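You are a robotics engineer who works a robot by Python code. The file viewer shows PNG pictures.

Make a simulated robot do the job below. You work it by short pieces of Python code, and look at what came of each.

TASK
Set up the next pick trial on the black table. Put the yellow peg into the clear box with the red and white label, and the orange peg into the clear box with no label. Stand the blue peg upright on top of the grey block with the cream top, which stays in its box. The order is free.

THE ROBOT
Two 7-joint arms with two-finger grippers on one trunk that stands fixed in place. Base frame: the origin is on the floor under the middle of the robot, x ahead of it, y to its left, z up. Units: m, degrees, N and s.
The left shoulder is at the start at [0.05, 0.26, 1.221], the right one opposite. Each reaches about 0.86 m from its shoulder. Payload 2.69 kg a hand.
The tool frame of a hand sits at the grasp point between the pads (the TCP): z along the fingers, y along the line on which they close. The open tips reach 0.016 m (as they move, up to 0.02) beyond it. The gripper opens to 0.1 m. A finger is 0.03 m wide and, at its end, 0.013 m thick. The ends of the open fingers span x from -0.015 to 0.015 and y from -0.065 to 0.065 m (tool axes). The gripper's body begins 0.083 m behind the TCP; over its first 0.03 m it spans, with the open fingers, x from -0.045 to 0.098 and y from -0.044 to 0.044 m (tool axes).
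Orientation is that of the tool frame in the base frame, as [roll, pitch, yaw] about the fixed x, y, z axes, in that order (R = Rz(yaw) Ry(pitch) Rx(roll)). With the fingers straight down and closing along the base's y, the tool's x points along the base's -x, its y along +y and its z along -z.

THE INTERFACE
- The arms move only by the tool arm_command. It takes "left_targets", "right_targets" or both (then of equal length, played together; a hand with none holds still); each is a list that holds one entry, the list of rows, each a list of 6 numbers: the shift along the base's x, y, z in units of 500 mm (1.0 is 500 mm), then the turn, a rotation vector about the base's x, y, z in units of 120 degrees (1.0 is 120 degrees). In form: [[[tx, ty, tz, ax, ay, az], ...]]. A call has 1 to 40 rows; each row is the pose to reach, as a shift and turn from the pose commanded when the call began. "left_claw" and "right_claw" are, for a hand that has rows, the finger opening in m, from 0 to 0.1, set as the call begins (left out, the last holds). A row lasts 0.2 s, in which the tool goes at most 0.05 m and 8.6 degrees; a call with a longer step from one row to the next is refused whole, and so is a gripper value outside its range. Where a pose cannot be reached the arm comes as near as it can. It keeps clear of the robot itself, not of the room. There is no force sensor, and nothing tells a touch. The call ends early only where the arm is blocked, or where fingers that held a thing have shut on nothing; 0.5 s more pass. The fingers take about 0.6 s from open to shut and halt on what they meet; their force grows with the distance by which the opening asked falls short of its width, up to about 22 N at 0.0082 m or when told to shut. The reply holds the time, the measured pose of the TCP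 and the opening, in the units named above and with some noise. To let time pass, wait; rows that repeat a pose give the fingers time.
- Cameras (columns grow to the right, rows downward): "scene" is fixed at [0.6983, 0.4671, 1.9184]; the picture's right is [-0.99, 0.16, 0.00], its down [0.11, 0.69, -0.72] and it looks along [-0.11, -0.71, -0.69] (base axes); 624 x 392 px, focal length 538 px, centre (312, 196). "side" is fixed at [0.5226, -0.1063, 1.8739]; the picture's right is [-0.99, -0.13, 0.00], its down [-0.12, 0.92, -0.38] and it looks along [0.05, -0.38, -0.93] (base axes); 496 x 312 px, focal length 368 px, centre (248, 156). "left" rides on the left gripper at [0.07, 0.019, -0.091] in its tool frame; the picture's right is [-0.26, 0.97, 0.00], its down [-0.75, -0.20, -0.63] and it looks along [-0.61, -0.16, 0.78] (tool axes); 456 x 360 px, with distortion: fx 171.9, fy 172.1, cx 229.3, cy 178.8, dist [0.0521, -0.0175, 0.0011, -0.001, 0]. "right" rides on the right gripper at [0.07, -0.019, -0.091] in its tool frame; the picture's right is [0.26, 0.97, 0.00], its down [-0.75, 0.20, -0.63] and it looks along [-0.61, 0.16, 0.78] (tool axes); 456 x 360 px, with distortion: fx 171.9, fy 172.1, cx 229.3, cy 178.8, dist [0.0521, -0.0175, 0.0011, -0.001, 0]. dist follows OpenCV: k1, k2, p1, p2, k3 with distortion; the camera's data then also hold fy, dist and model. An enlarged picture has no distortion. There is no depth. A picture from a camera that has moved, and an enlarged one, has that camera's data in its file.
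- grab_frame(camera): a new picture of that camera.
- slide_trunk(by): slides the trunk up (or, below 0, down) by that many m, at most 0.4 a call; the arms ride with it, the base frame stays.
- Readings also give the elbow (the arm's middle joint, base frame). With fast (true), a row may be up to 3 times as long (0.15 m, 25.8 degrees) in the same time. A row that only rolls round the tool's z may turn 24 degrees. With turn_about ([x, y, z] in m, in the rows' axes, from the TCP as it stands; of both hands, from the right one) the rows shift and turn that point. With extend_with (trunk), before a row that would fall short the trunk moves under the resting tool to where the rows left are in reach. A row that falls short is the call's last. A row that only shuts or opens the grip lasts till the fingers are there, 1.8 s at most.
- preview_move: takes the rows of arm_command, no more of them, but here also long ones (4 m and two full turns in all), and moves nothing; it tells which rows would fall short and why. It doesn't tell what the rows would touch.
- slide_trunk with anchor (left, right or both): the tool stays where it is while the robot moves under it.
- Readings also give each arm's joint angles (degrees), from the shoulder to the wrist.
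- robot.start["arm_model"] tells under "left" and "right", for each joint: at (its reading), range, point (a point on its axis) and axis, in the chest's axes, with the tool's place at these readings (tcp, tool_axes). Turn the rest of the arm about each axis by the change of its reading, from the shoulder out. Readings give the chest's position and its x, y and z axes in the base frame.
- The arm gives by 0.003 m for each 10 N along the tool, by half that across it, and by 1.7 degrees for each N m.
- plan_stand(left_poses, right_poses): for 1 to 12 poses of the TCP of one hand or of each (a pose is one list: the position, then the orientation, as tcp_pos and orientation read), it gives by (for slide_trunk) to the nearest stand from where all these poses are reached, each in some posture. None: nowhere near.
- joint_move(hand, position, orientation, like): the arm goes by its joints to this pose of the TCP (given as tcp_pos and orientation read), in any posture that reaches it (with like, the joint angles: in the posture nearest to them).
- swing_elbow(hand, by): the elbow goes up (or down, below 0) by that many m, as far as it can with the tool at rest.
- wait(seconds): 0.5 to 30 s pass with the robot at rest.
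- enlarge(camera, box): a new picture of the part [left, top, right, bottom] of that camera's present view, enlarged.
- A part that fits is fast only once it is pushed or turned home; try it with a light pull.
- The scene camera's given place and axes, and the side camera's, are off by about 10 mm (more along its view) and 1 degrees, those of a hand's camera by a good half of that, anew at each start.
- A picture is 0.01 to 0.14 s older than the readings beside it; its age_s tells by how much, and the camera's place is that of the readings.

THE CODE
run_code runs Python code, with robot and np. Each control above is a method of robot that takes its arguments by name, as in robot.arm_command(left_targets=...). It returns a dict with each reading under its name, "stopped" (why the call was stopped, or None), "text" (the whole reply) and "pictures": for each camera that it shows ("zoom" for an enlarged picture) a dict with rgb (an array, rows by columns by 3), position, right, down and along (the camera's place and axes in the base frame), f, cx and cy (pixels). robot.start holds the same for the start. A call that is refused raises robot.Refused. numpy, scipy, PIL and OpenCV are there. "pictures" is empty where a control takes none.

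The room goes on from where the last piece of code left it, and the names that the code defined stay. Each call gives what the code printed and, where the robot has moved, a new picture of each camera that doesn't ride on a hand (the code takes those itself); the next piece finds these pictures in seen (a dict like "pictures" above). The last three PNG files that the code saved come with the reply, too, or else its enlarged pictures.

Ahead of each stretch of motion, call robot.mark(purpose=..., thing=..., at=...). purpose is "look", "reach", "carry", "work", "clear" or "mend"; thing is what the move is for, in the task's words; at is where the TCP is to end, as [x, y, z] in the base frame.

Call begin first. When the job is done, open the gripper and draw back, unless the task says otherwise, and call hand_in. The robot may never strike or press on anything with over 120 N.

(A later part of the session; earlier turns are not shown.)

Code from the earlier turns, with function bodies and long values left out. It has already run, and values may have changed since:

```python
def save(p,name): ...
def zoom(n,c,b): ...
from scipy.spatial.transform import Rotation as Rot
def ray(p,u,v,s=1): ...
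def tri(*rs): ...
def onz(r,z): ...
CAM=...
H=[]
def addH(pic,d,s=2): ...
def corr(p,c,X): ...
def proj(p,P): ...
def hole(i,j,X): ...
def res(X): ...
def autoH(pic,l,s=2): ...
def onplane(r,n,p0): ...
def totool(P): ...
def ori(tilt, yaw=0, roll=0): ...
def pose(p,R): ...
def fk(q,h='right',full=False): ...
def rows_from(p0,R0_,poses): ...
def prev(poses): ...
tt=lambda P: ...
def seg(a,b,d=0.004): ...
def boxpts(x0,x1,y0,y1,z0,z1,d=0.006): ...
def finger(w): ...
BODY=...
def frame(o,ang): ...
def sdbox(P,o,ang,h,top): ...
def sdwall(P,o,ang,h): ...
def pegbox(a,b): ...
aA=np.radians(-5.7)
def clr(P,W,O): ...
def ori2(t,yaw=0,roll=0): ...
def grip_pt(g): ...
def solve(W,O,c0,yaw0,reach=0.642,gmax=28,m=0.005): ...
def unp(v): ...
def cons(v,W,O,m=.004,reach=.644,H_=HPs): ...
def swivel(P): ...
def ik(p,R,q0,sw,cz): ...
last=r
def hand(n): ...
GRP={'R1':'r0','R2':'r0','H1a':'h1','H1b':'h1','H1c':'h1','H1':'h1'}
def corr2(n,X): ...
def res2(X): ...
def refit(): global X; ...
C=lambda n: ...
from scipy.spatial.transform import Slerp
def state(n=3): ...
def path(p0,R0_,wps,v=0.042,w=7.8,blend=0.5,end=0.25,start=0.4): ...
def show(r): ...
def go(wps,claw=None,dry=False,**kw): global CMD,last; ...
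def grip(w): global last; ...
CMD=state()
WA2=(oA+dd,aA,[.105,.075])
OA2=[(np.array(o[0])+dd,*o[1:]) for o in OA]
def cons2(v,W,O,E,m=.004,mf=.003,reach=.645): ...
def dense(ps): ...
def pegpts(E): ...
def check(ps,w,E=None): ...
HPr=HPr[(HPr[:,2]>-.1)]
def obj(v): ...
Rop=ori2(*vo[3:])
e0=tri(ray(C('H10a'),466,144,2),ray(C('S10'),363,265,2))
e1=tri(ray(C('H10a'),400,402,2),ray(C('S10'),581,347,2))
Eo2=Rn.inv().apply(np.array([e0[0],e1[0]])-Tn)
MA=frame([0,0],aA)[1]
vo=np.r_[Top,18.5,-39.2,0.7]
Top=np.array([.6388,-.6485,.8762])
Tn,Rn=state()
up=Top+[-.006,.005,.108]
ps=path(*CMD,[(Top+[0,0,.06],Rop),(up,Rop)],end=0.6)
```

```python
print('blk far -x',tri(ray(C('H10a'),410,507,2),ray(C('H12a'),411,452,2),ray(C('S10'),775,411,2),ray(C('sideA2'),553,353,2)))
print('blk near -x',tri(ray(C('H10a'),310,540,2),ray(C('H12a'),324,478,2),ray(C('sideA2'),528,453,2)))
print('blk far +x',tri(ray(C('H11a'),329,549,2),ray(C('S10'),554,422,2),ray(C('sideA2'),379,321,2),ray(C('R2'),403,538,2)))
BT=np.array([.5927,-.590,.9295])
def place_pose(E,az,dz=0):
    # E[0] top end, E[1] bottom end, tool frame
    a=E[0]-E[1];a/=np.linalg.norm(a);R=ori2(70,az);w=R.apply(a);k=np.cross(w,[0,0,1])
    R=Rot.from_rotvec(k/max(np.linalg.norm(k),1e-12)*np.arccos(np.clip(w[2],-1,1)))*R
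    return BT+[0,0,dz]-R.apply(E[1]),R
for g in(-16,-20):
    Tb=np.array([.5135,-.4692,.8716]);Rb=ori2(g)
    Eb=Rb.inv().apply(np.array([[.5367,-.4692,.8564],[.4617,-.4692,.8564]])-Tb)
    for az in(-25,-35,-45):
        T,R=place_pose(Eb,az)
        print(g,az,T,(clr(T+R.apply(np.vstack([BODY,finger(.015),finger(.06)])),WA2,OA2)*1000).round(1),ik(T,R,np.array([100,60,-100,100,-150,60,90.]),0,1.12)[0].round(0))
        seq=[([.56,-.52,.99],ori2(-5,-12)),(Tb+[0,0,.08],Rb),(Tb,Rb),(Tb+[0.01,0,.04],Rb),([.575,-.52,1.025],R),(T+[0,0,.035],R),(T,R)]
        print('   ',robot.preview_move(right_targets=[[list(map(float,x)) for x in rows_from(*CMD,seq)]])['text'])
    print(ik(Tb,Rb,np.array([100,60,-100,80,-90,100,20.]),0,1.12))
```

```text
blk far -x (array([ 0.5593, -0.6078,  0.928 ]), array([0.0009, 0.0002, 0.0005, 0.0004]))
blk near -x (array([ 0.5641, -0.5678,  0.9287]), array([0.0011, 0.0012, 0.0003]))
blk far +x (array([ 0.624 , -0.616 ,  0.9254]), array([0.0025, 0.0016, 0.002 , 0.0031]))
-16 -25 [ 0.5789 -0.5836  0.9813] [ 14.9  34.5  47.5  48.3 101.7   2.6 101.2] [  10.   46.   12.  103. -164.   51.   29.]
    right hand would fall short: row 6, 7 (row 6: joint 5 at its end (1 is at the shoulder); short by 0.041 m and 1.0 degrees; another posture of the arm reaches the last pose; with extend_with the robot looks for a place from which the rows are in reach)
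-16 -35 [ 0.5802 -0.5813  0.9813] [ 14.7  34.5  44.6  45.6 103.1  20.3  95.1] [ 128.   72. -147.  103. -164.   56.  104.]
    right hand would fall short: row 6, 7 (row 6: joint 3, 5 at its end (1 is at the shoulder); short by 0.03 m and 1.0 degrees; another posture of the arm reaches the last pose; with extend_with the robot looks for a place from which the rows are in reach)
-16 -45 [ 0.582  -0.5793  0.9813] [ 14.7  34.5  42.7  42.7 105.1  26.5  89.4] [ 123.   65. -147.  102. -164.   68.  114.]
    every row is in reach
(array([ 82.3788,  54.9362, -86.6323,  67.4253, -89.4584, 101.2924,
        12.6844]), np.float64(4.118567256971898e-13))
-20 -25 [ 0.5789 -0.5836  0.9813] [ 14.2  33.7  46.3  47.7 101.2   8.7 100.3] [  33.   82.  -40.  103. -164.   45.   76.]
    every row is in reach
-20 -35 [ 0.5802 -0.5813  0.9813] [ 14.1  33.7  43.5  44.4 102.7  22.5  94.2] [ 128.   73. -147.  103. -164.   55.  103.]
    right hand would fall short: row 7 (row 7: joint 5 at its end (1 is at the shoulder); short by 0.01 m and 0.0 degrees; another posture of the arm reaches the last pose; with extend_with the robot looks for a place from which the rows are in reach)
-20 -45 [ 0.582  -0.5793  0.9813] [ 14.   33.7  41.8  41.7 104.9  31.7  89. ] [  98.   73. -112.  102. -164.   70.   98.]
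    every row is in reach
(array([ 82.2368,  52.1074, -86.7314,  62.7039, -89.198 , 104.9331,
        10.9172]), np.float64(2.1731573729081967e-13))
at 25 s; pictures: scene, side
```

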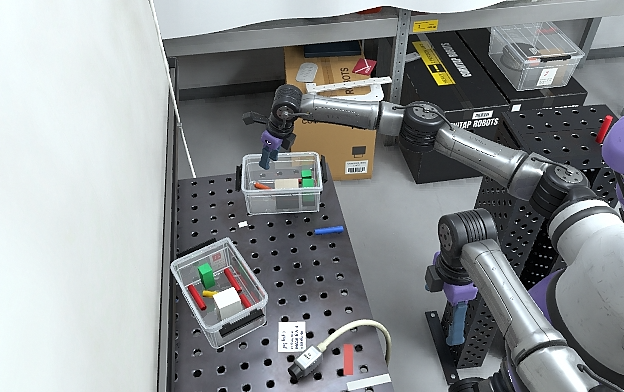

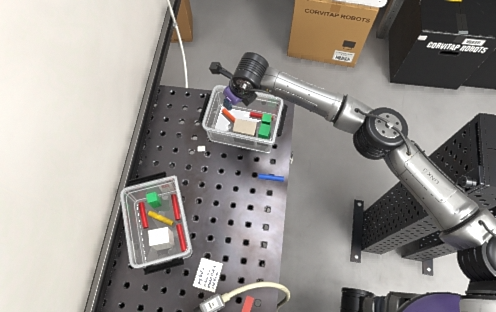

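```python
BT[2]=.929
for g in(-24,-28,-32):
    Tb=np.array([.5135,-.4692,.8716]);Rb=ori2(g)
    print(g,'grasp',[ik(Tb,Rb,np.array([100,60,-100,80,-90,100,20.]),sw,1.12)[0].round(0) for sw in(0,20)],ik(Tb+[0,0,.06],Rb,np.array([100,60,-100,80,-90,100,20.]),10,1.12)[0].round(0))
    Eb=Rb.inv().apply(np.array([[.5367,-.4692,.8564],[.4617,-.4692,.8564]])-Tb)
    for az in(-35,-50,-65):
        T,R=place_pose(Eb,az)
        print('  ',az,[(lambda z:(z[0].round(0),round(z[1],2)))(ik(T,R,np.array([100,60,-100,100,-150,60,90.]),sw,1.12)) for sw in(-15,0,15)])
        seq=[([.56,-.52,.99],ori2(-5,-12)),(Tb+[0.015,0,.06],Rb),(Tb,Rb),(Tb+[0.01,0,.04],Rb),([.585,-.52,1.025],R),(T+[0,0,.035],R),(T+[0,0,-.01],R)]
        print('     ',robot.preview_move(right_targets=[[list(map(float,x)) for x in rows_from(*CMD,seq)]])['text'])
```

```text
-24 grasp [array([ 82.,  49., -87.,  58., -89., 109.,   9.]), array([  96.,   47., -115.,   58.,  -72.,   99.,    7.])] [  97.   49. -104.   59.  -78.  109.    9.]
   -35 [(array([  30.,   71.,  -27.,  103., -163.,   63.,   67.]), np.float64(0.0)), (array([  64.,   79.,  -70.,  103., -160.,   59.,   80.]), np.float64(0.0)), (array([ 120.,   76., -134.,  103., -158.,   55.,   94.]), np.float64(0.0))]
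      every row is in reach
   -50 [(array([  65.,   70.,  -69.,   99., -164.,   78.,   86.]), np.float64(0.02)), (array([  75.,   71.,  -81.,   99., -162.,   77.,   89.]), np.float64(0.0)), (array([ 108.,   69., -122.,   99., -155.,   73.,  100.]), np.float64(0.0))]
      every row is in reach
   -65 [(array([  73.,   62.,  -76.,   91., -164.,   93.,   92.]), np.float64(0.01)), (array([  80.,   62.,  -86.,   91., -161.,   92.,   96.]), np.float64(0.0)), (array([ 102.,   60., -115.,   91., -150.,   87.,  106.]), np.float64(0.0))]
      every row is in reach
-28 grasp [array([ 82.,  46., -87.,  52., -90., 112.,   7.]), array([  94.,   44., -113.,   52.,  -72.,  103.,    5.])] [  96.   46. -103.   54.  -78.  113.    7.]
   -35 [(array([  34.,   72.,  -30.,  102., -157.,   65.,   64.]), np.float64(0.0)), (array([  71.,   79.,  -75.,  102., -154.,   60.,   77.]), np.float64(0.0)), (array([ 123.,   76., -136.,  102., -151.,   54.,   89.]), np.float64(0.0))]
      every row is in reach
   -50 [(array([  50.,   66.,  -47.,   98., -164.,   81.,   76.]), np.float64(0.0)), (array([  79.,   71.,  -83.,   98., -156.,   77.,   87.]), np.float64(0.0)), (array([ 111.,   69., -124.,   98., -149.,   72.,   97.]), np.float64(0.0))]
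      every row is in reach
   -65 [(array([  65.,   60.,  -63.,   90., -164.,   94.,   87.]), np.float64(0.0)), (array([  82.,   63.,  -87.,   90., -156.,   91.,   94.]), np.float64(0.0)), (array([ 104.,   60., -116.,   90., -145.,   86.,  104.]), np.float64(0.0))]
      every row is in reach
-32 grasp [array([ 82.,  43., -88.,  46., -89., 115.,   4.]), array([  91.,   41., -112.,   46.,  -73.,  108.,    3.])] [  96.   43. -107.   48.  -76.  115.    4.]
   -35 [(array([  39.,   72.,  -33.,  100., -152.,   66.,   62.]), np.float64(0.0)), (array([  77.,   79.,  -80.,  100., -147.,   61.,   73.]), np.float64(0.0)), (array([ 125.,   75., -137.,  100., -144.,   54.,   84.]), np.float64(0.0))]
      every row is in reach
   -50 [(array([  54.,   67.,  -48.,   97., -158.,   81.,   74.]), np.float64(0.0)), (array([  82.,   71.,  -85.,   97., -151.,   77.,   84.]), np.float64(0.0)), (array([ 113.,   68., -125.,   97., -144.,   70.,   94.]), np.float64(0.0))]
      every row is in reach
   -65 [(array([  64.,   60.,  -58.,   89., -161.,   94.,   83.]), np.float64(0.0)), (array([  84.,   63.,  -87.,   89., -151.,   90.,   93.]), np.float64(0.0)), (array([ 106.,   60., -117.,   89., -140.,   84.,  102.]), np.float64(0.0))]
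      every row is in reach
at 25 s; pictures: scene, side
```

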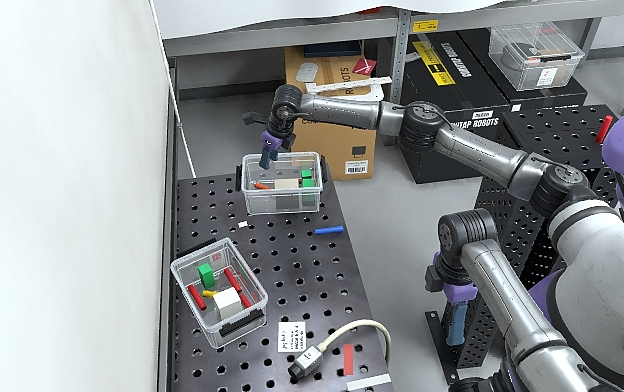

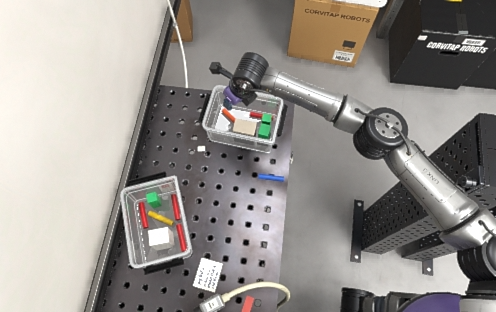

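```python
Tb=np.array([.511,-.4692,.8719]);Rb=ori2(-26)
wps=[([.55,-.50,.992],ori2(-8,-6)),(Tb+[.007,0,.06],ori2(-21)),(Tb,Rb)]
ps=go(wps,dry=True,end=0.2);check(ps,.045)
for p,_ in ps:print(p)
P=np.vstack([BODY,finger(.045)])
mc=min(clr(T+R.apply(P),WA2,OA2).min() for T,R in dense(ps))
txt=robot.preview_move(right_targets=[[list(map(float,x)) for x in rows_from(*CMD,ps)]])['text']
if mc>0.011 and 'every row' in txt:
    robot.mark(purpose='reach',thing='blue peg',at=Tb.tolist())
    go(wps,claw=0.045,end=0.2)
    zoom('H13a','right',[150,60,340,230]);CAM['H13a']='right';GRP['H13a']='h13'
    zoom('S13','scene',[280,195,360,250]);CAM['S13']='scene'
```

```text
13 every row is in reach
clear B | A wall,block,g1,g2,red,h-,h+ | table [102.5  15.9  34.2  54.   47.5  95.1  39.4  39.9  -1.2]
[ 0.6245 -0.6291  0.985 ]
[ 0.6114 -0.6064  0.9862]
[ 0.5967 -0.581   0.9876]
[ 0.5821 -0.5556  0.989 ]
[ 0.5675 -0.5303  0.9903]
[ 0.553  -0.5066  0.9879]
[ 0.539  -0.4897  0.9706]
[ 0.5269 -0.478   0.9471]
[ 0.519  -0.4714  0.9245]
[ 0.5151 -0.4696  0.9047]
[ 0.5131 -0.4693  0.8891]
[ 0.5117 -0.4692  0.8782]
[ 0.511  -0.4692  0.8719]
{'stopped': None, 'clock': 27.4, 'right_tcp_pos': [0.5102, -0.4685, 0.8728], 'right_orientation': [-179.9, 26.0, 0.0], 'right_finger_gap': 0.0456, 'right_joint angles': [86.4, 48.1, -96.2, 56.1, -83.3, 107.0, 8.2], 'right_elbow': [0.2834, -0.492, 1.1033], 'chest position': [-0.0009, -0.0003, 1.1202]}
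err mm [-0.8  0.7  0.9]
H13a {'f': 369.3, 'cx': 195.1, 'cy': 250.4, 'rgb': (360, 456, 3)}
S13 {'f': 3838.1, 'cx': 255.0, 'cy': 7.1, 'rgb': (392, 624, 3)}
at 27 s; pictures: scene, side, H13a.png, S13.png
```

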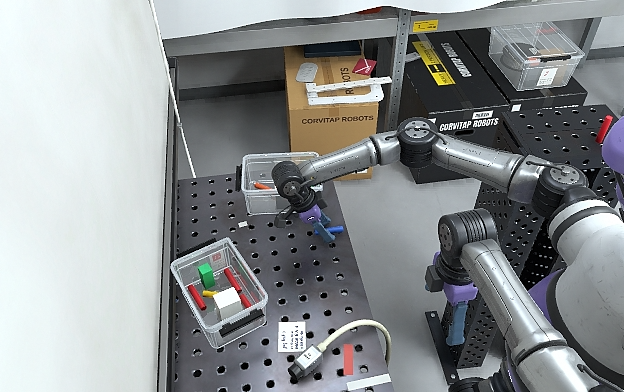

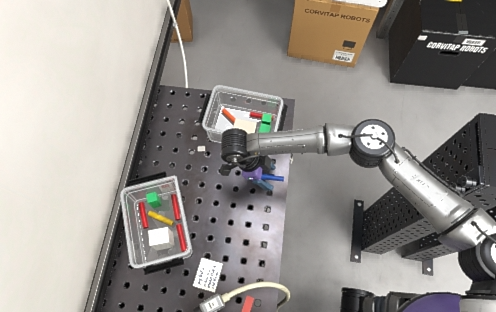

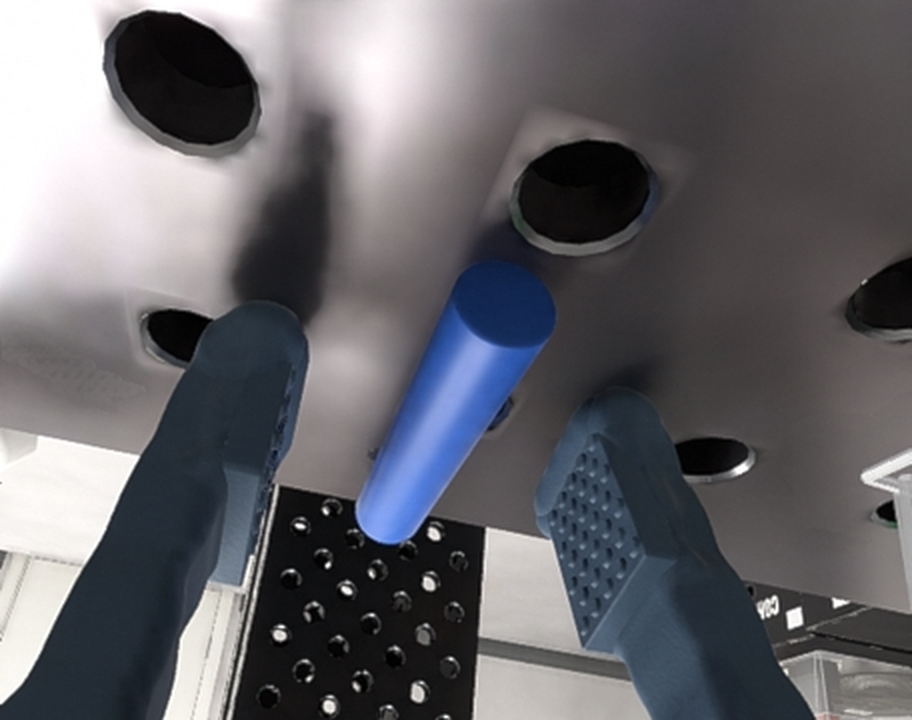

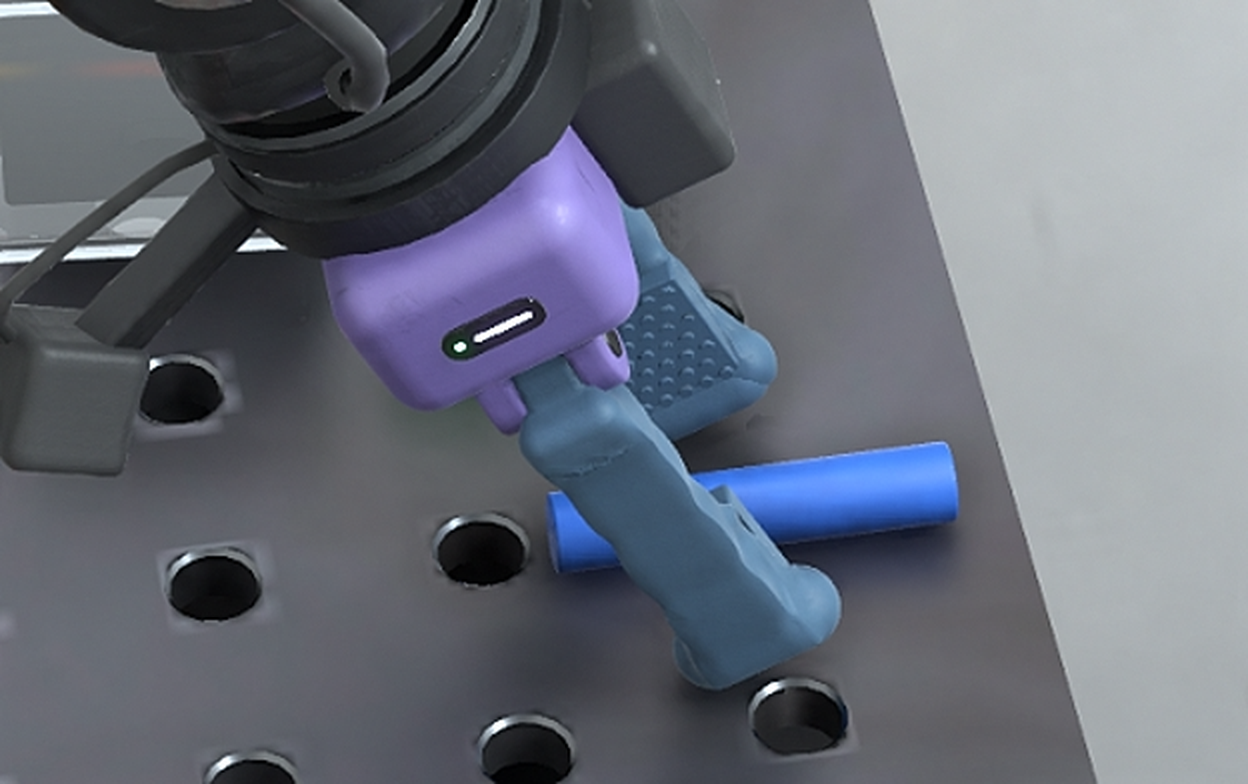

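```python
autoH('H13a',[(182,84),(584,198)]);refit()
grip(0.0)
zoom('H14a','right',[150,60,340,230]);CAM['H14a']='right'
zoom('S14','scene',[280,195,360,250]);CAM['S14']='scene'
zoom('D14','side',[230,150,310,205]);CAM['D14']='side'
```

```text
[ 0.4999 -0.4243  0.8492 -0.0015  0.05  ] [0.0004 0.0005 0.0008 0.002  0.    ] 66.48623464204327 189
[[ 6.03  2.07  4.36 -0.26 -0.08  0.76]
 [ 3.76  0.9  -6.47  0.5  -0.06  0.55]
 [-4.87  2.54 -0.85 -0.11 -0.71  0.13]
 [ 0.1  -2.65 -1.95 -0.13  0.02  0.02]
 [ 0.34 -0.15 -0.11 -0.07  0.07 -0.01]
 [ 0.48 -0.19  0.71 -0.01  0.07 -0.03]
 [-0.41  0.56  0.44  0.04  0.03 -0.06]
 [-0.19 -0.14 -0.71  0.01  0.01 -0.02]
 [-0.    0.    0.    0.   -0.   -0.  ]
 [-0.04 -0.12 -0.29  0.03 -0.01  0.05]]
{'stopped': None, 'clock': 28.2, 'right_tcp_pos': [0.5119, -0.4683, 0.8708], 'right_orientation': [179.9, 26.4, -0.2], 'right_finger_gap': 0.0147, 'right_joint angles': [86.3, 47.8, -96.3, 55.5, -83.4, 107.3, 8.0], 'right_elbow': [0.2851, -0.4917, 1.1027], 'chest position': [-0.0009, -0.0003, 1.1201]}
H14a {'f': 369.3, 'cx': 195.1, 'cy': 250.4, 'rgb': (360, 456, 3)}
S14 {'f': 3838.1, 'cx': 255.0, 'cy': 7.1, 'rgb': (392, 624, 3)}
D14 {'f': 2086.5, 'cx': 123.2, 'cy': 34.0, 'rgb': (312, 496, 3)}
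at 28 s; pictures: scene, side, H14a.png, S14.png, D14.png
```

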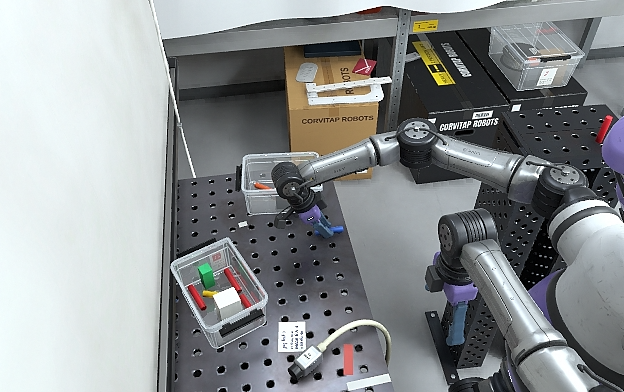

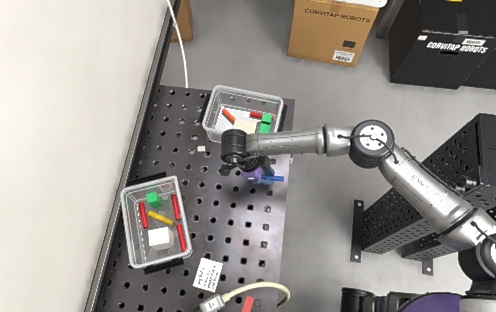

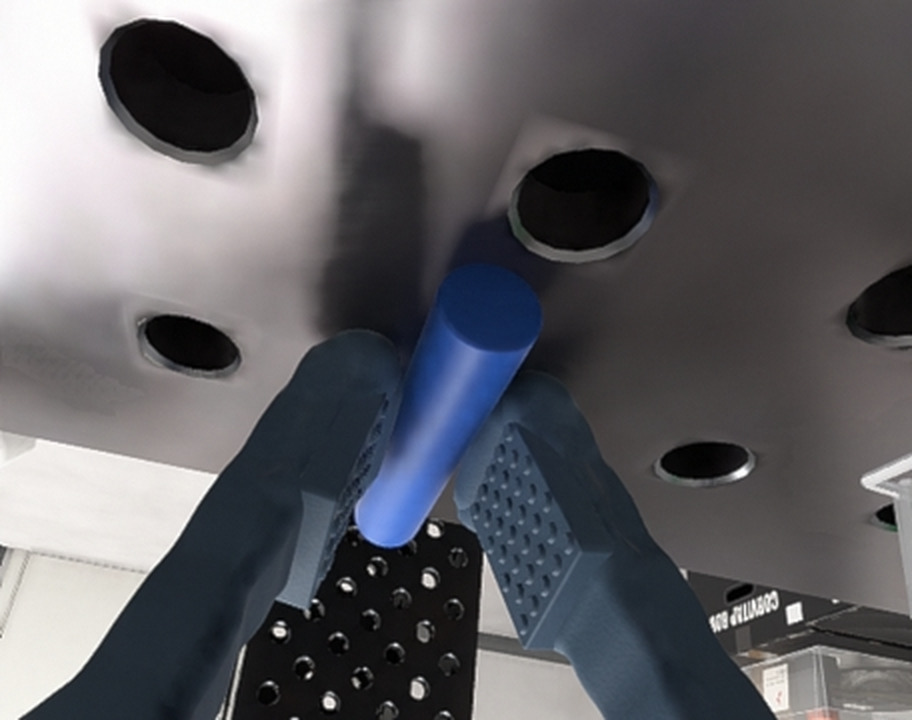

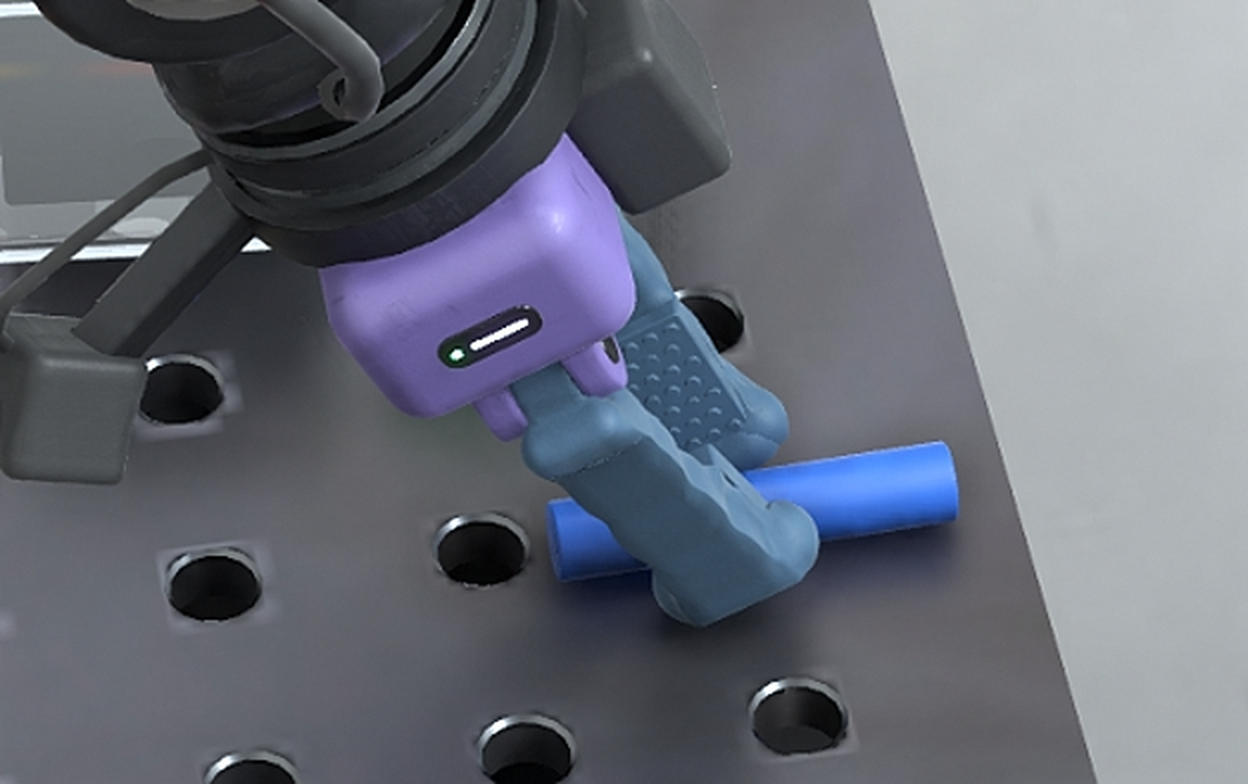

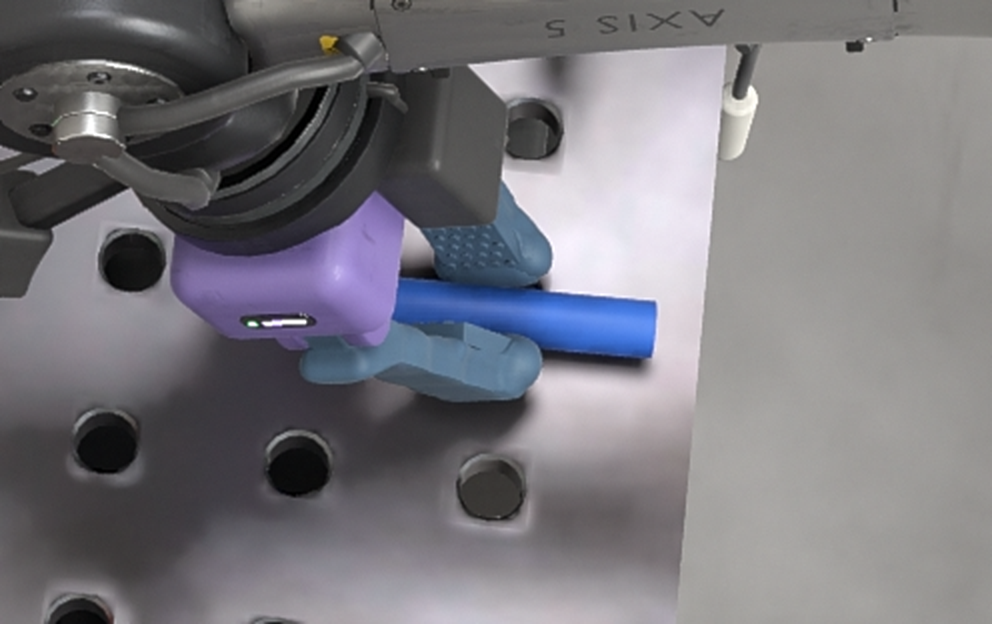

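```python
Tn,Rn=state()
e0=tri(ray(C('H14a'),490,307,2),ray(C('S14'),555,541,2));e1=tri(ray(C('H14a'),388,520,2),ray(C('S14'),952,481,2),ray(C('D14'),655,329,2));print(e0,e1)
Eb=Rn.inv().apply(np.array([e0[0],e1[0]])-Tn);print(Eb,np.linalg.norm(Eb[0]-Eb[1]))
print('blk far -x',tri(ray(C('H10a'),410,507,2),ray(C('H12a'),411,452,2),ray(C('S10'),775,411,2),ray(C('sideA2'),553,353,2)))
Tbp,Rbp=place_pose(Eb,-48);print(Tbp,Rbp.as_euler('xyz',degrees=True))
SL=Slerp([0,1],Rot.concatenate([Rb,Rbp]))
wps=[(Tb+[.006,0,.035],SL(0.04)),([.565,-.495,1.005],SL(0.62)),([.580,-.535,1.022],SL(0.87)),(Tbp+[0,.004,.04],Rbp),(Tbp+[0,0,.016],Rbp)]
ps=go(wps,dry=True,start=0.2,blend=0.4);check(ps,.015,Eb)
q=np.array(last['right_joint angles'])
for p,R in ps:
    q,e=ik(p,R,q,5,1.12);print(p,p+R.apply(Eb[1]),q.round(0),fk(q,full=True)[2][3]+[0,0,1.12])
```

```text
(array([ 0.5368, -0.4672,  0.8575]), array([0.0005, 0.0005])) (array([ 0.462 , -0.4691,  0.8579]), array([0.001 , 0.0009, 0.0003]))
[[ 0.0282 -0.0012  0.0009]
 [-0.039   0.001   0.0337]] 0.07482021586482286
blk far -x (array([ 0.5593, -0.6079,  0.9284]), array([0.0008, 0.0002, 0.0005, 0.0004]))
[ 0.5835 -0.5805  0.9788] [-176.2306  -63.8915  -51.4735]
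17 every row is in reach
clear B | A wall,block,g1,g2,red,h-,h+ | table [102.2  19.4  17.   52.9  42.  102.5  52.6 104.9   3.4]
[ 0.5137 -0.4693  0.8871] [ 0.4643 -0.4698  0.8725] [ 88.  49. -95.  58. -84. 108.  10.] [ 0.2809 -0.4963  1.1086]
[ 0.5194 -0.4706  0.9108] [ 0.4712 -0.47    0.8925] [ 92.  51. -97.  62. -84. 106.  14.] [ 0.2721 -0.5047  1.1246]
[ 0.5258 -0.4739  0.9248] [ 0.48   -0.4718  0.9011] [ 95.  54. -98.  68. -86. 102.  20.] [ 0.2586 -0.5159  1.1362]
[ 0.5321 -0.4773  0.9378] [ 0.4895 -0.4742  0.909 ] [  99.   57. -100.   73.  -88.   97.   26.] [ 0.2453 -0.5254  1.1457]
[ 0.5385 -0.4808  0.9508] [ 0.4996 -0.4771  0.9172] [ 102.   59. -102.   78.  -91.   93.   32.] [ 0.2329 -0.5333  1.1537]
[ 0.5449 -0.4842  0.9638] [ 0.5103 -0.4803  0.9258] [ 105.   61. -104.   82.  -95.   90.   38.] [ 0.2217 -0.5396  1.1601]
[ 0.5512 -0.4876  0.9768] [ 0.5214 -0.484   0.935 ] [ 107.   63. -105.   87.  -99.   87.   44.] [ 0.212  -0.5446  1.165 ]
[ 0.5576 -0.491   0.9898] [ 0.5329 -0.4881  0.9447] [ 109.   64. -106.   90. -104.   84.   50.] [ 0.204  -0.5485  1.1683]
[ 0.5638 -0.4953  1.0021] [ 0.5445 -0.4935  0.9544] [ 111.   65. -107.   94. -110.   82.   57.] [ 0.1976 -0.5516  1.1698]
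[ 0.5688 -0.5053  1.0093] [ 0.5551 -0.505   0.9596] [ 111.   67. -108.   97. -117.   80.   63.] [ 0.1902 -0.5556  1.1673]
[ 0.5735 -0.5176  1.0146] [ 0.5655 -0.5192  0.9637] [ 110.   68. -108.   99. -125.   79.   70.] [ 0.1837 -0.5593  1.1626]
[ 0.5777 -0.5294  1.0193] [ 0.5751 -0.5331  0.968 ] [ 109.   69. -108.  100. -133.   77.   76.] [ 0.1793 -0.5619  1.157 ]
[ 0.5805 -0.5433  1.0211] [ 0.5823 -0.549   0.9698] [ 106.   70. -107.  101. -139.   76.   81.] [ 0.1749 -0.5645  1.1504]
[ 0.582  -0.5585  1.02  ] [ 0.5873 -0.5659  0.9692] [ 104.   72. -106.  101. -145.   75.   85.] [ 0.1702 -0.567   1.1433]
[ 0.583  -0.5713  1.0151] [ 0.5909 -0.5801  0.965 ] [ 100.   72. -104.  101. -150.   74.   88.] [ 0.167  -0.5688  1.1355]
[ 0.5834 -0.5782  1.0028] [ 0.5924 -0.5876  0.9529] [  95.   73. -101.  100. -154.   73.   90.] [ 0.1658 -0.5695  1.1269]
[ 0.5835 -0.5805  0.9948] [ 0.5927 -0.59    0.945 ] [  93.   73.  -99.  100. -155.   73.   91.] [ 0.1655 -0.5697  1.1223]
at 28 s; pictures: scene, side
```

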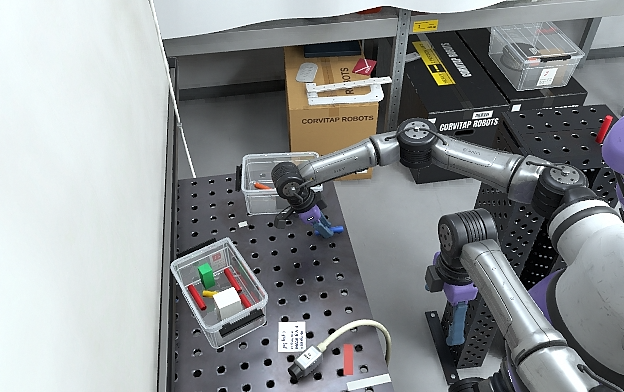

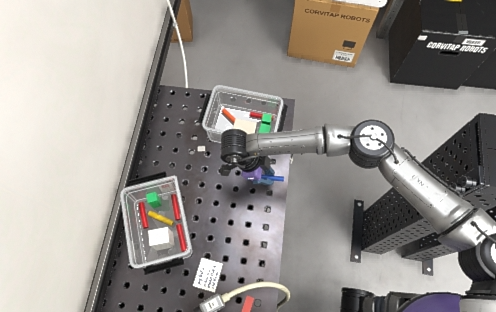

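```python
robot.mark(purpose='carry',thing='blue peg',at=Tbp.tolist())
go(wps,start=0.2,blend=0.4)
zoom('H15a','right',[160,100,330,270]);CAM['H15a']='right';GRP['H15a']='h15'
zoom('S15','scene',[250,143,330,208]);CAM['S15']='scene'
zoom('D15','side',[205,100,285,152]);CAM['D15']='side'
```

```text
{'stopped': None, 'clock': 32.0, 'right_tcp_pos': [0.5828, -0.582, 0.9947], 'right_orientation': [-175.7, -63.5, -51.6], 'right_finger_gap': 0.0147, 'right_joint angles': [90.7, 73.4, -96.8, 99.6, -155.1, 72.3, 90.1], 'right_elbow': [0.1636, -0.5691, 1.1183], 'chest position': [-0.0008, -0.0005, 1.1198]}
err mm [-0.7 -1.5 -0.1]
H15a {'f': 368.4, 'cx': 195.1, 'cy': 167.2, 'rgb': (360, 456, 3)}
S15 {'f': 3247.6, 'cx': 444.7, 'cy': 319.6, 'rgb': (392, 624, 3)}
D15 {'f': 2206.8, 'cx': 266.0, 'cy': 336.0, 'rgb': (312, 496, 3)}
at 32 s; pictures: scene, side, H15a.png, S15.png, D15.png
```

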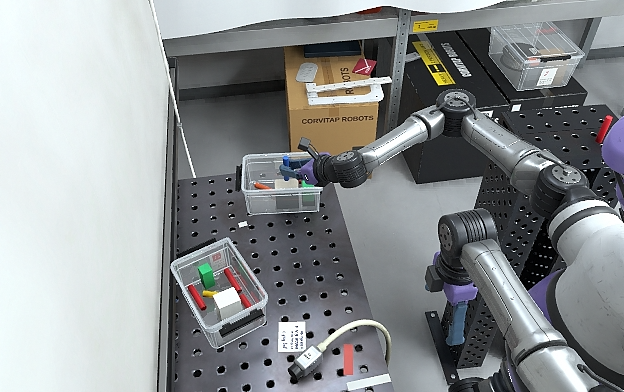

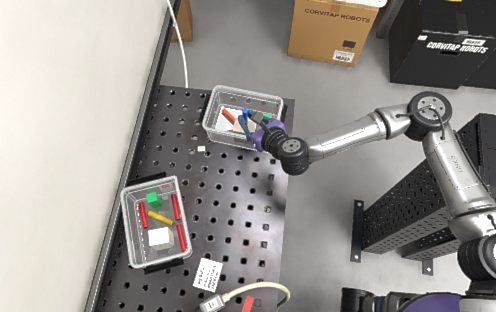

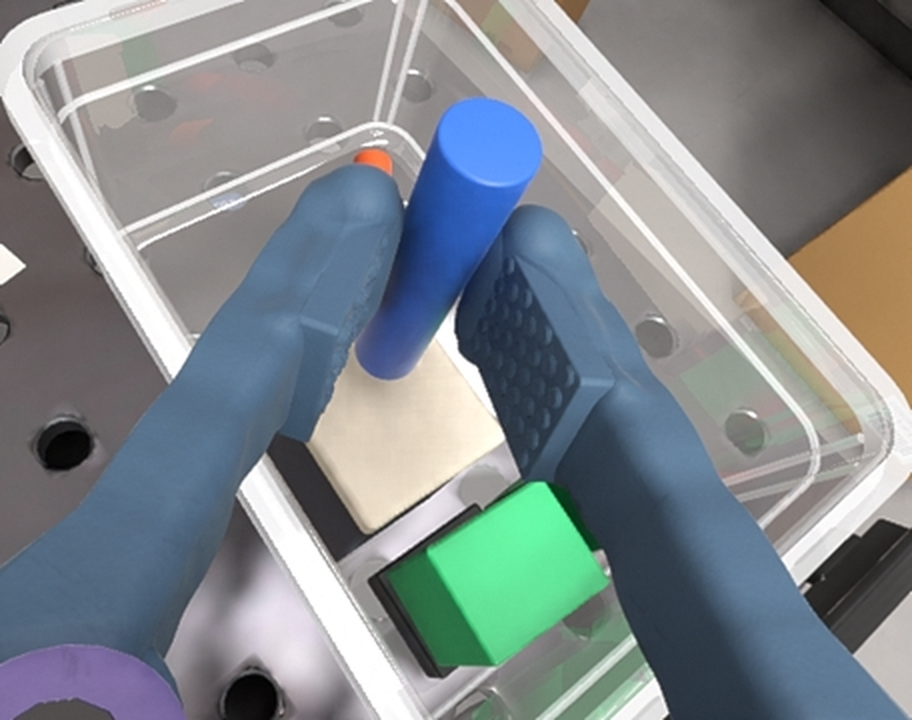

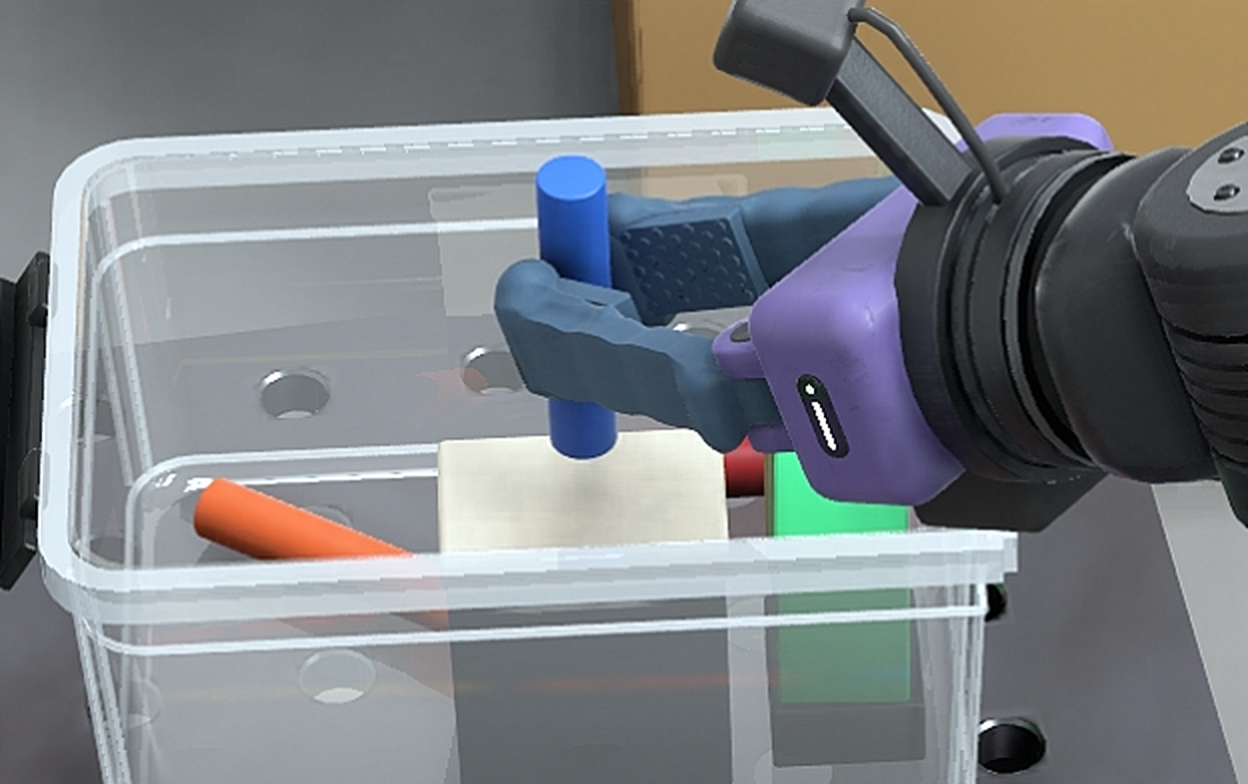

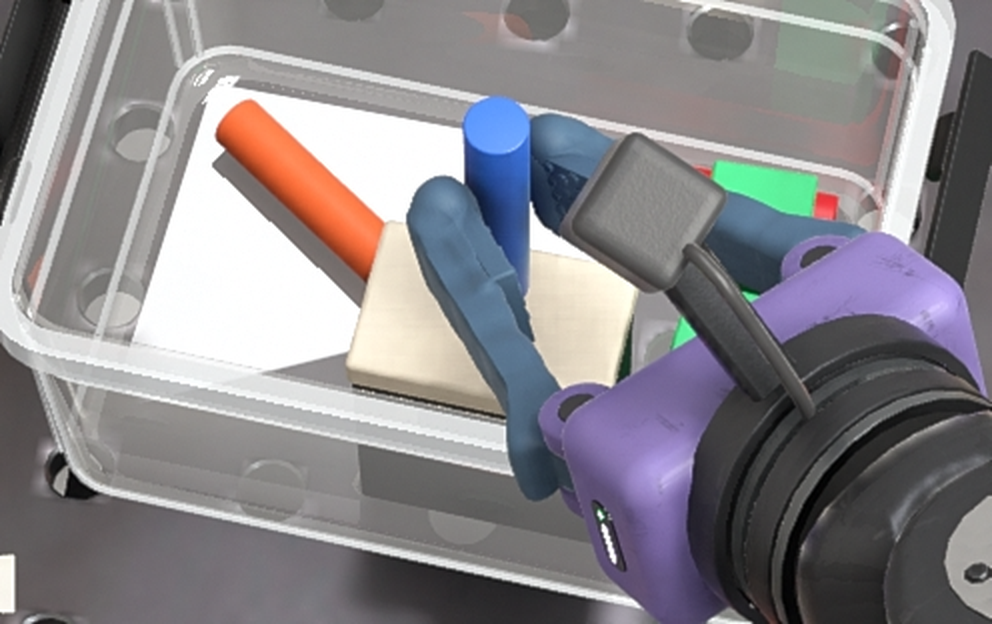

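```python
autoH('H15a',[(64,443)]);refit()
Tn,Rn=state();print(Tn)
e0=tri(ray(C('H15a'),490,142,2),ray(C('S15'),571,179,2),ray(C('D15'),496,126,2));e1=tri(ray(C('H15a'),388,353,2),ray(C('S15'),584,436,2));print(e0,e1)
d=e0[0]-e1[0];print('len',np.linalg.norm(d),'tilt',np.degrees(d[:2]/d[2]))
pe=Tn+Rn.apply(Eb);d=pe[0]-pe[1];print(pe,'tilt',np.degrees(d[:2]/d[2]))
print('far -x',tri(ray(C('H15a'),505,437,2),ray(C('S15'),723,428,2),ray(C('H10a'),410,507,2),ray(C('H12a'),411,452,2)))
print('far -x',tri(ray(C('H15a'),505,437,2),ray(C('S15'),723,428,2)))
print('near -x',tri(ray(C('H15a'),369,536,2),ray(C('H10a'),310,540,2),ray(C('H12a'),324,478,2),ray(C('sideA2'),528,453,2)))
# far edge from the hand camera against the scene camera's far edge
o1,d1=ray(C('S15'),445,440,2);_,d2=ray(C('S15'),690,430,2);n=np.cross(d1,d2)
print('far edge',[onplane(ray(C('H15a'),*a,2),n,o1) for a in [(438,342),(470,387),(500,429)]])
print('far edge',[onplane(ray(C('H12a'),*a,2),n,o1) for a in [(367,335),(408,445)]])
print('vertical in S15',proj(C('S15'),[e0[0],e0[0]-[0,0,.075]])*2,'H15a',proj(C('H15a'),[e0[0],e0[0]-[0,0,.075]])*2,'D15',proj(C('D15'),[e0[0],e0[0]-[0,0,.075]])*2)
```

```text
[ 0.4998 -0.4244  0.8495 -0.0018  0.05  ] [0.0004 0.0005 0.0007 0.0019 0.    ] 67.19569920189296 190
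[[ 5.8   1.75  4.26 -0.26 -0.06  0.77]
 [ 3.78  0.7  -6.7   0.5  -0.05  0.56]
 [-4.78  2.81 -1.11 -0.12 -0.73  0.14]
 [ 0.06 -2.49 -2.13 -0.13  0.    0.04]
 [ 0.28 -0.18 -0.14 -0.07  0.09 -0.01]
 [ 0.55 -0.28  0.7  -0.03  0.06 -0.03]
 [-0.34  0.45  0.45  0.03  0.02 -0.06]
 [-0.11 -0.24 -0.7  -0.01  0.   -0.01]
 [-0.   -0.    0.    0.   -0.   -0.  ]
 [-0.25 -0.19 -0.31  0.03  0.    0.05]
 [ 0.06  0.39  0.03  0.06 -0.01  0.02]]
[ 0.5828 -0.582   0.9947]
(array([ 0.5912, -0.5915,  1.0202]), array([0.0002, 0.0001, 0.0001])) (array([ 0.5913, -0.5912,  0.9459]), array([0.0004, 0.0004]))
len 0.07429888589179227 tilt [-0.0494 -0.206 ]
[[ 0.5921 -0.5916  1.0196]
 [ 0.592  -0.591   0.9448]] tilt [ 0.0608 -0.4526]
far -x (array([ 0.559 , -0.6076,  0.9285]), array([0.0009, 0.0003, 0.0009, 0.0002]))
far -x (array([ 0.5593, -0.6065,  0.9295]), array([0.0005, 0.0005]))
near -x (array([ 0.5634, -0.5671,  0.9287]), array([0.0017, 0.0011, 0.0014, 0.0012]))
far edge [array([ 0.5887, -0.6105,  0.9288]), array([ 0.5747, -0.6089,  0.9288]), array([ 0.562 , -0.6075,  0.9287])]
far edge [array([ 0.6156, -0.6153,  0.9274]), array([ 0.5629, -0.608 ,  0.9284])]
vertical in S15 [[570.7368 178.2804]
 [585.878  438.158 ]] H15a [[490.108  143.332 ]
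 [388.0575 351.9964]] D15 [[495.49   126.0169]
 [499.3186 283.6496]]
at 32 s; pictures: none, as the robot has not moved
```

```python
tgt=CMD[0]+[.0008,.0006,-.0163]
go([(tgt,CMD[1])],dry=True,v=0.008,end=0.2)
go([(tgt,CMD[1])],v=0.008,end=0.2)
zoom('H16a','right',[160,100,330,270]);CAM['H16a']='right';GRP['H16a']='h16'
zoom('S16','scene',[250,143,330,208]);CAM['S16']='scene'
Tn,Rn=state();print(Tn,Tn+Rn.apply(Eb))
```

```text
6 every row is in reach
{'stopped': None, 'clock': 33.4, 'right_tcp_pos': [0.5828, -0.582, 0.9784], 'right_orientation': [-176.0, -63.5, -51.5], 'right_finger_gap': 0.0147, 'right_joint angles': [90.7, 72.8, -99.6, 99.1, -156.2, 71.2, 92.7], 'right_elbow': [0.169, -0.5695, 1.12], 'chest position': [0.0001, 0.0009, 1.1224]}
err mm [-1.5 -2.1 -0.1]
H16a {'f': 368.4, 'cx': 195.1, 'cy': 167.2, 'rgb': (360, 456, 3)}
S16 {'f': 3247.6, 'cx': 444.7, 'cy': 319.6, 'rgb': (392, 624, 3)}
[ 0.5828 -0.582   0.9784] [[ 0.5921 -0.5916  1.0033]
 [ 0.5919 -0.5911  0.9285]]
at 33 s; pictures: scene, side, H16a.png, S16.png
```

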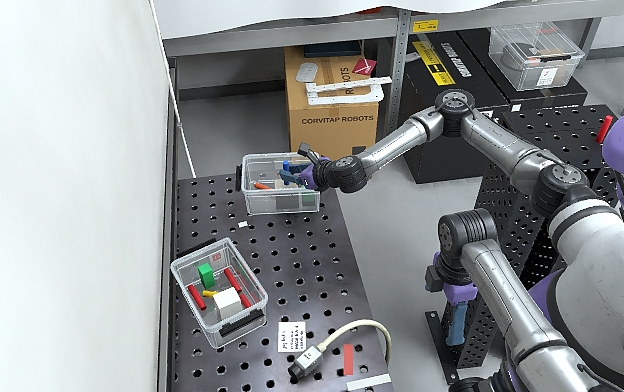

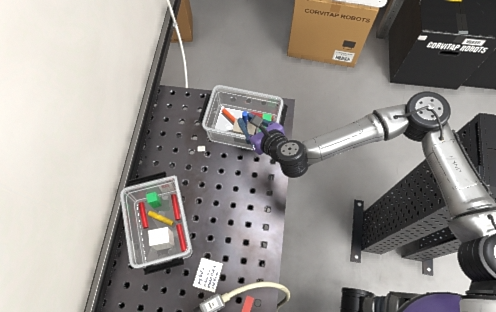

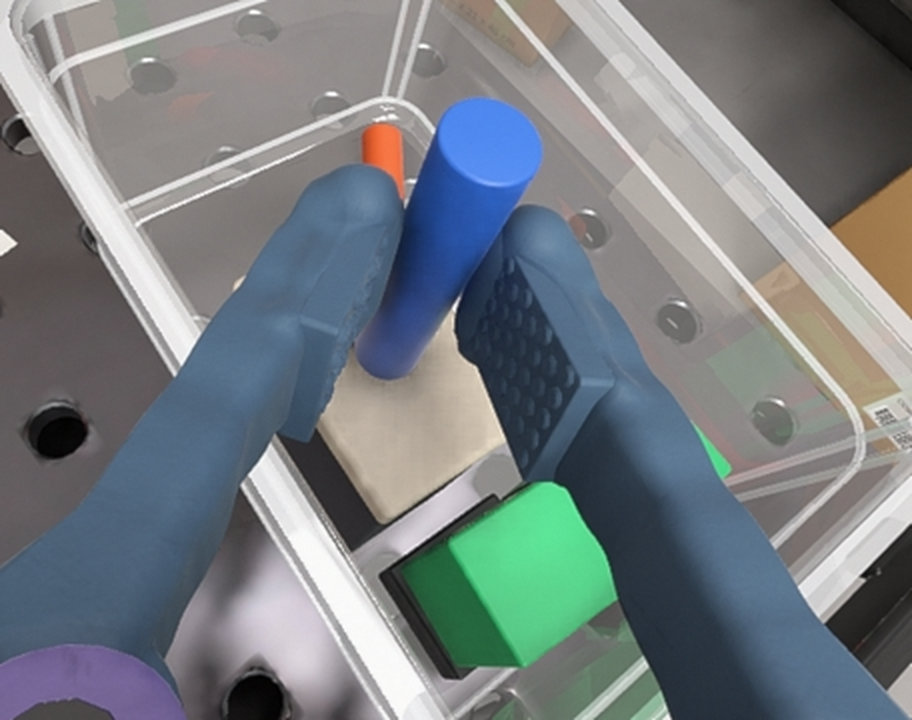

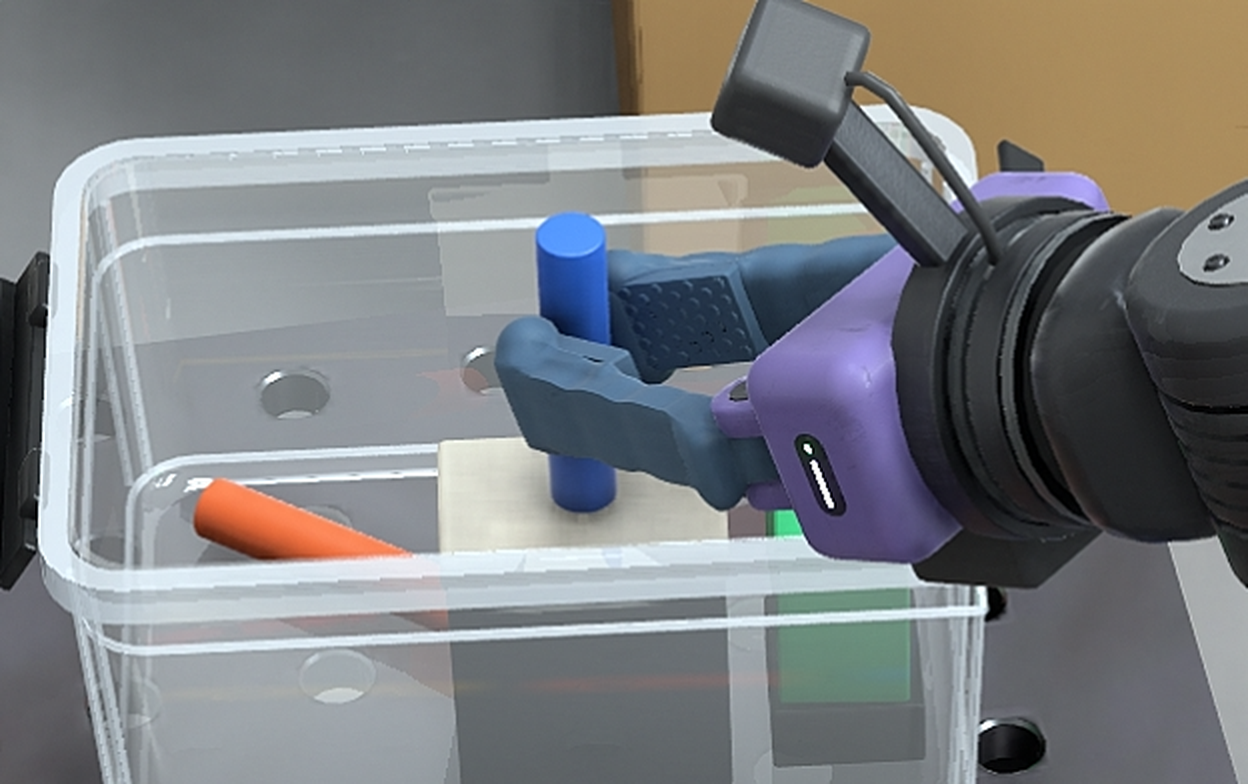

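```python
print((clr(Tn+Rn.apply(np.vstack([BODY,finger(.05),finger(.08),finger(.1)])),WA2,OA2)*1000).round(1))
zt=CMD[1].apply([0,0,1])
back=CMD[0]-zt*0.085+[0,0,.075]
robot.mark(purpose='clear',thing='blue peg',at=back.tolist())
grip(0.1)
zoom('H17a','right',[160,100,330,270]);CAM['H17a']='right'
zoom('S17','scene',[250,143,330,208]);CAM['S17']='scene'
wps=[(CMD[0]-zt*.04+[0,0,.008],CMD[1]),(back,CMD[1])]
ps=go(wps,dry=True);check(ps,.1)
q=np.array(last['right_joint angles'])
for p,R in ps:
    q,e=ik(p,R,q,5,1.12);print(p,q.round(0),fk(q,full=True)[2][3]+[0,0,1.12])
```

```text
[11.3 29.  35.6 36.8 96.3 31.1 78.9]
{'stopped': None, 'clock': 34.3, 'right_tcp_pos': [0.5845, -0.5804, 0.9797], 'right_orientation': [-175.9, -63.5, -51.5], 'right_finger_gap': 0.0998, 'right_joint angles': [90.6, 72.7, -99.5, 99.1, -156.3, 71.2, 92.8], 'right_elbow': [0.1693, -0.5704, 1.1197], 'chest position': [0.0001, 0.0009, 1.1224]}
H17a {'f': 368.4, 'cx': 195.1, 'cy': 167.2, 'rgb': (360, 456, 3)}
S17 {'f': 3247.6, 'cx': 444.7, 'cy': 319.6, 'rgb': (392, 624, 3)}
7 every row is in reach
clear B | A wall,block,g1,g2,red,h-,h+ | table [184.3  17.6  37.6  39.3  40.5 101.3  30.6  83.2 112.6]
[ 0.573  -0.5677  0.9913] [  92.   74.  -99.  103. -156.   75.   92.] [ 0.1618 -0.5711  1.121 ]
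[ 0.5588 -0.5523  1.0133] [ 100.   75. -104.  108. -153.   79.   92.] [ 0.1554 -0.573   1.1332]
[ 0.5496 -0.5423  1.0372] [ 108.   75. -110.  111. -151.   81.   92.] [ 0.1513 -0.5736  1.146 ]
[ 0.5431 -0.5352  1.0574] [ 115.   75. -114.  112. -148.   83.   91.] [ 0.1486 -0.5733  1.1568]
[ 0.5381 -0.5299  1.0732] [ 120.   74. -116.  114. -146.   85.   90.] [ 0.1467 -0.5729  1.1651]
[ 0.5346 -0.526   1.0843] [ 123.   74. -118.  114. -144.   86.   90.] [ 0.1454 -0.5724  1.1709]
[ 0.5325 -0.5238  1.0909] [ 125.   74. -119.  115. -143.   86.   89.] [ 0.1447 -0.572   1.1744]
at 34 s; pictures: scene, side, H17a.png, S17.png
```

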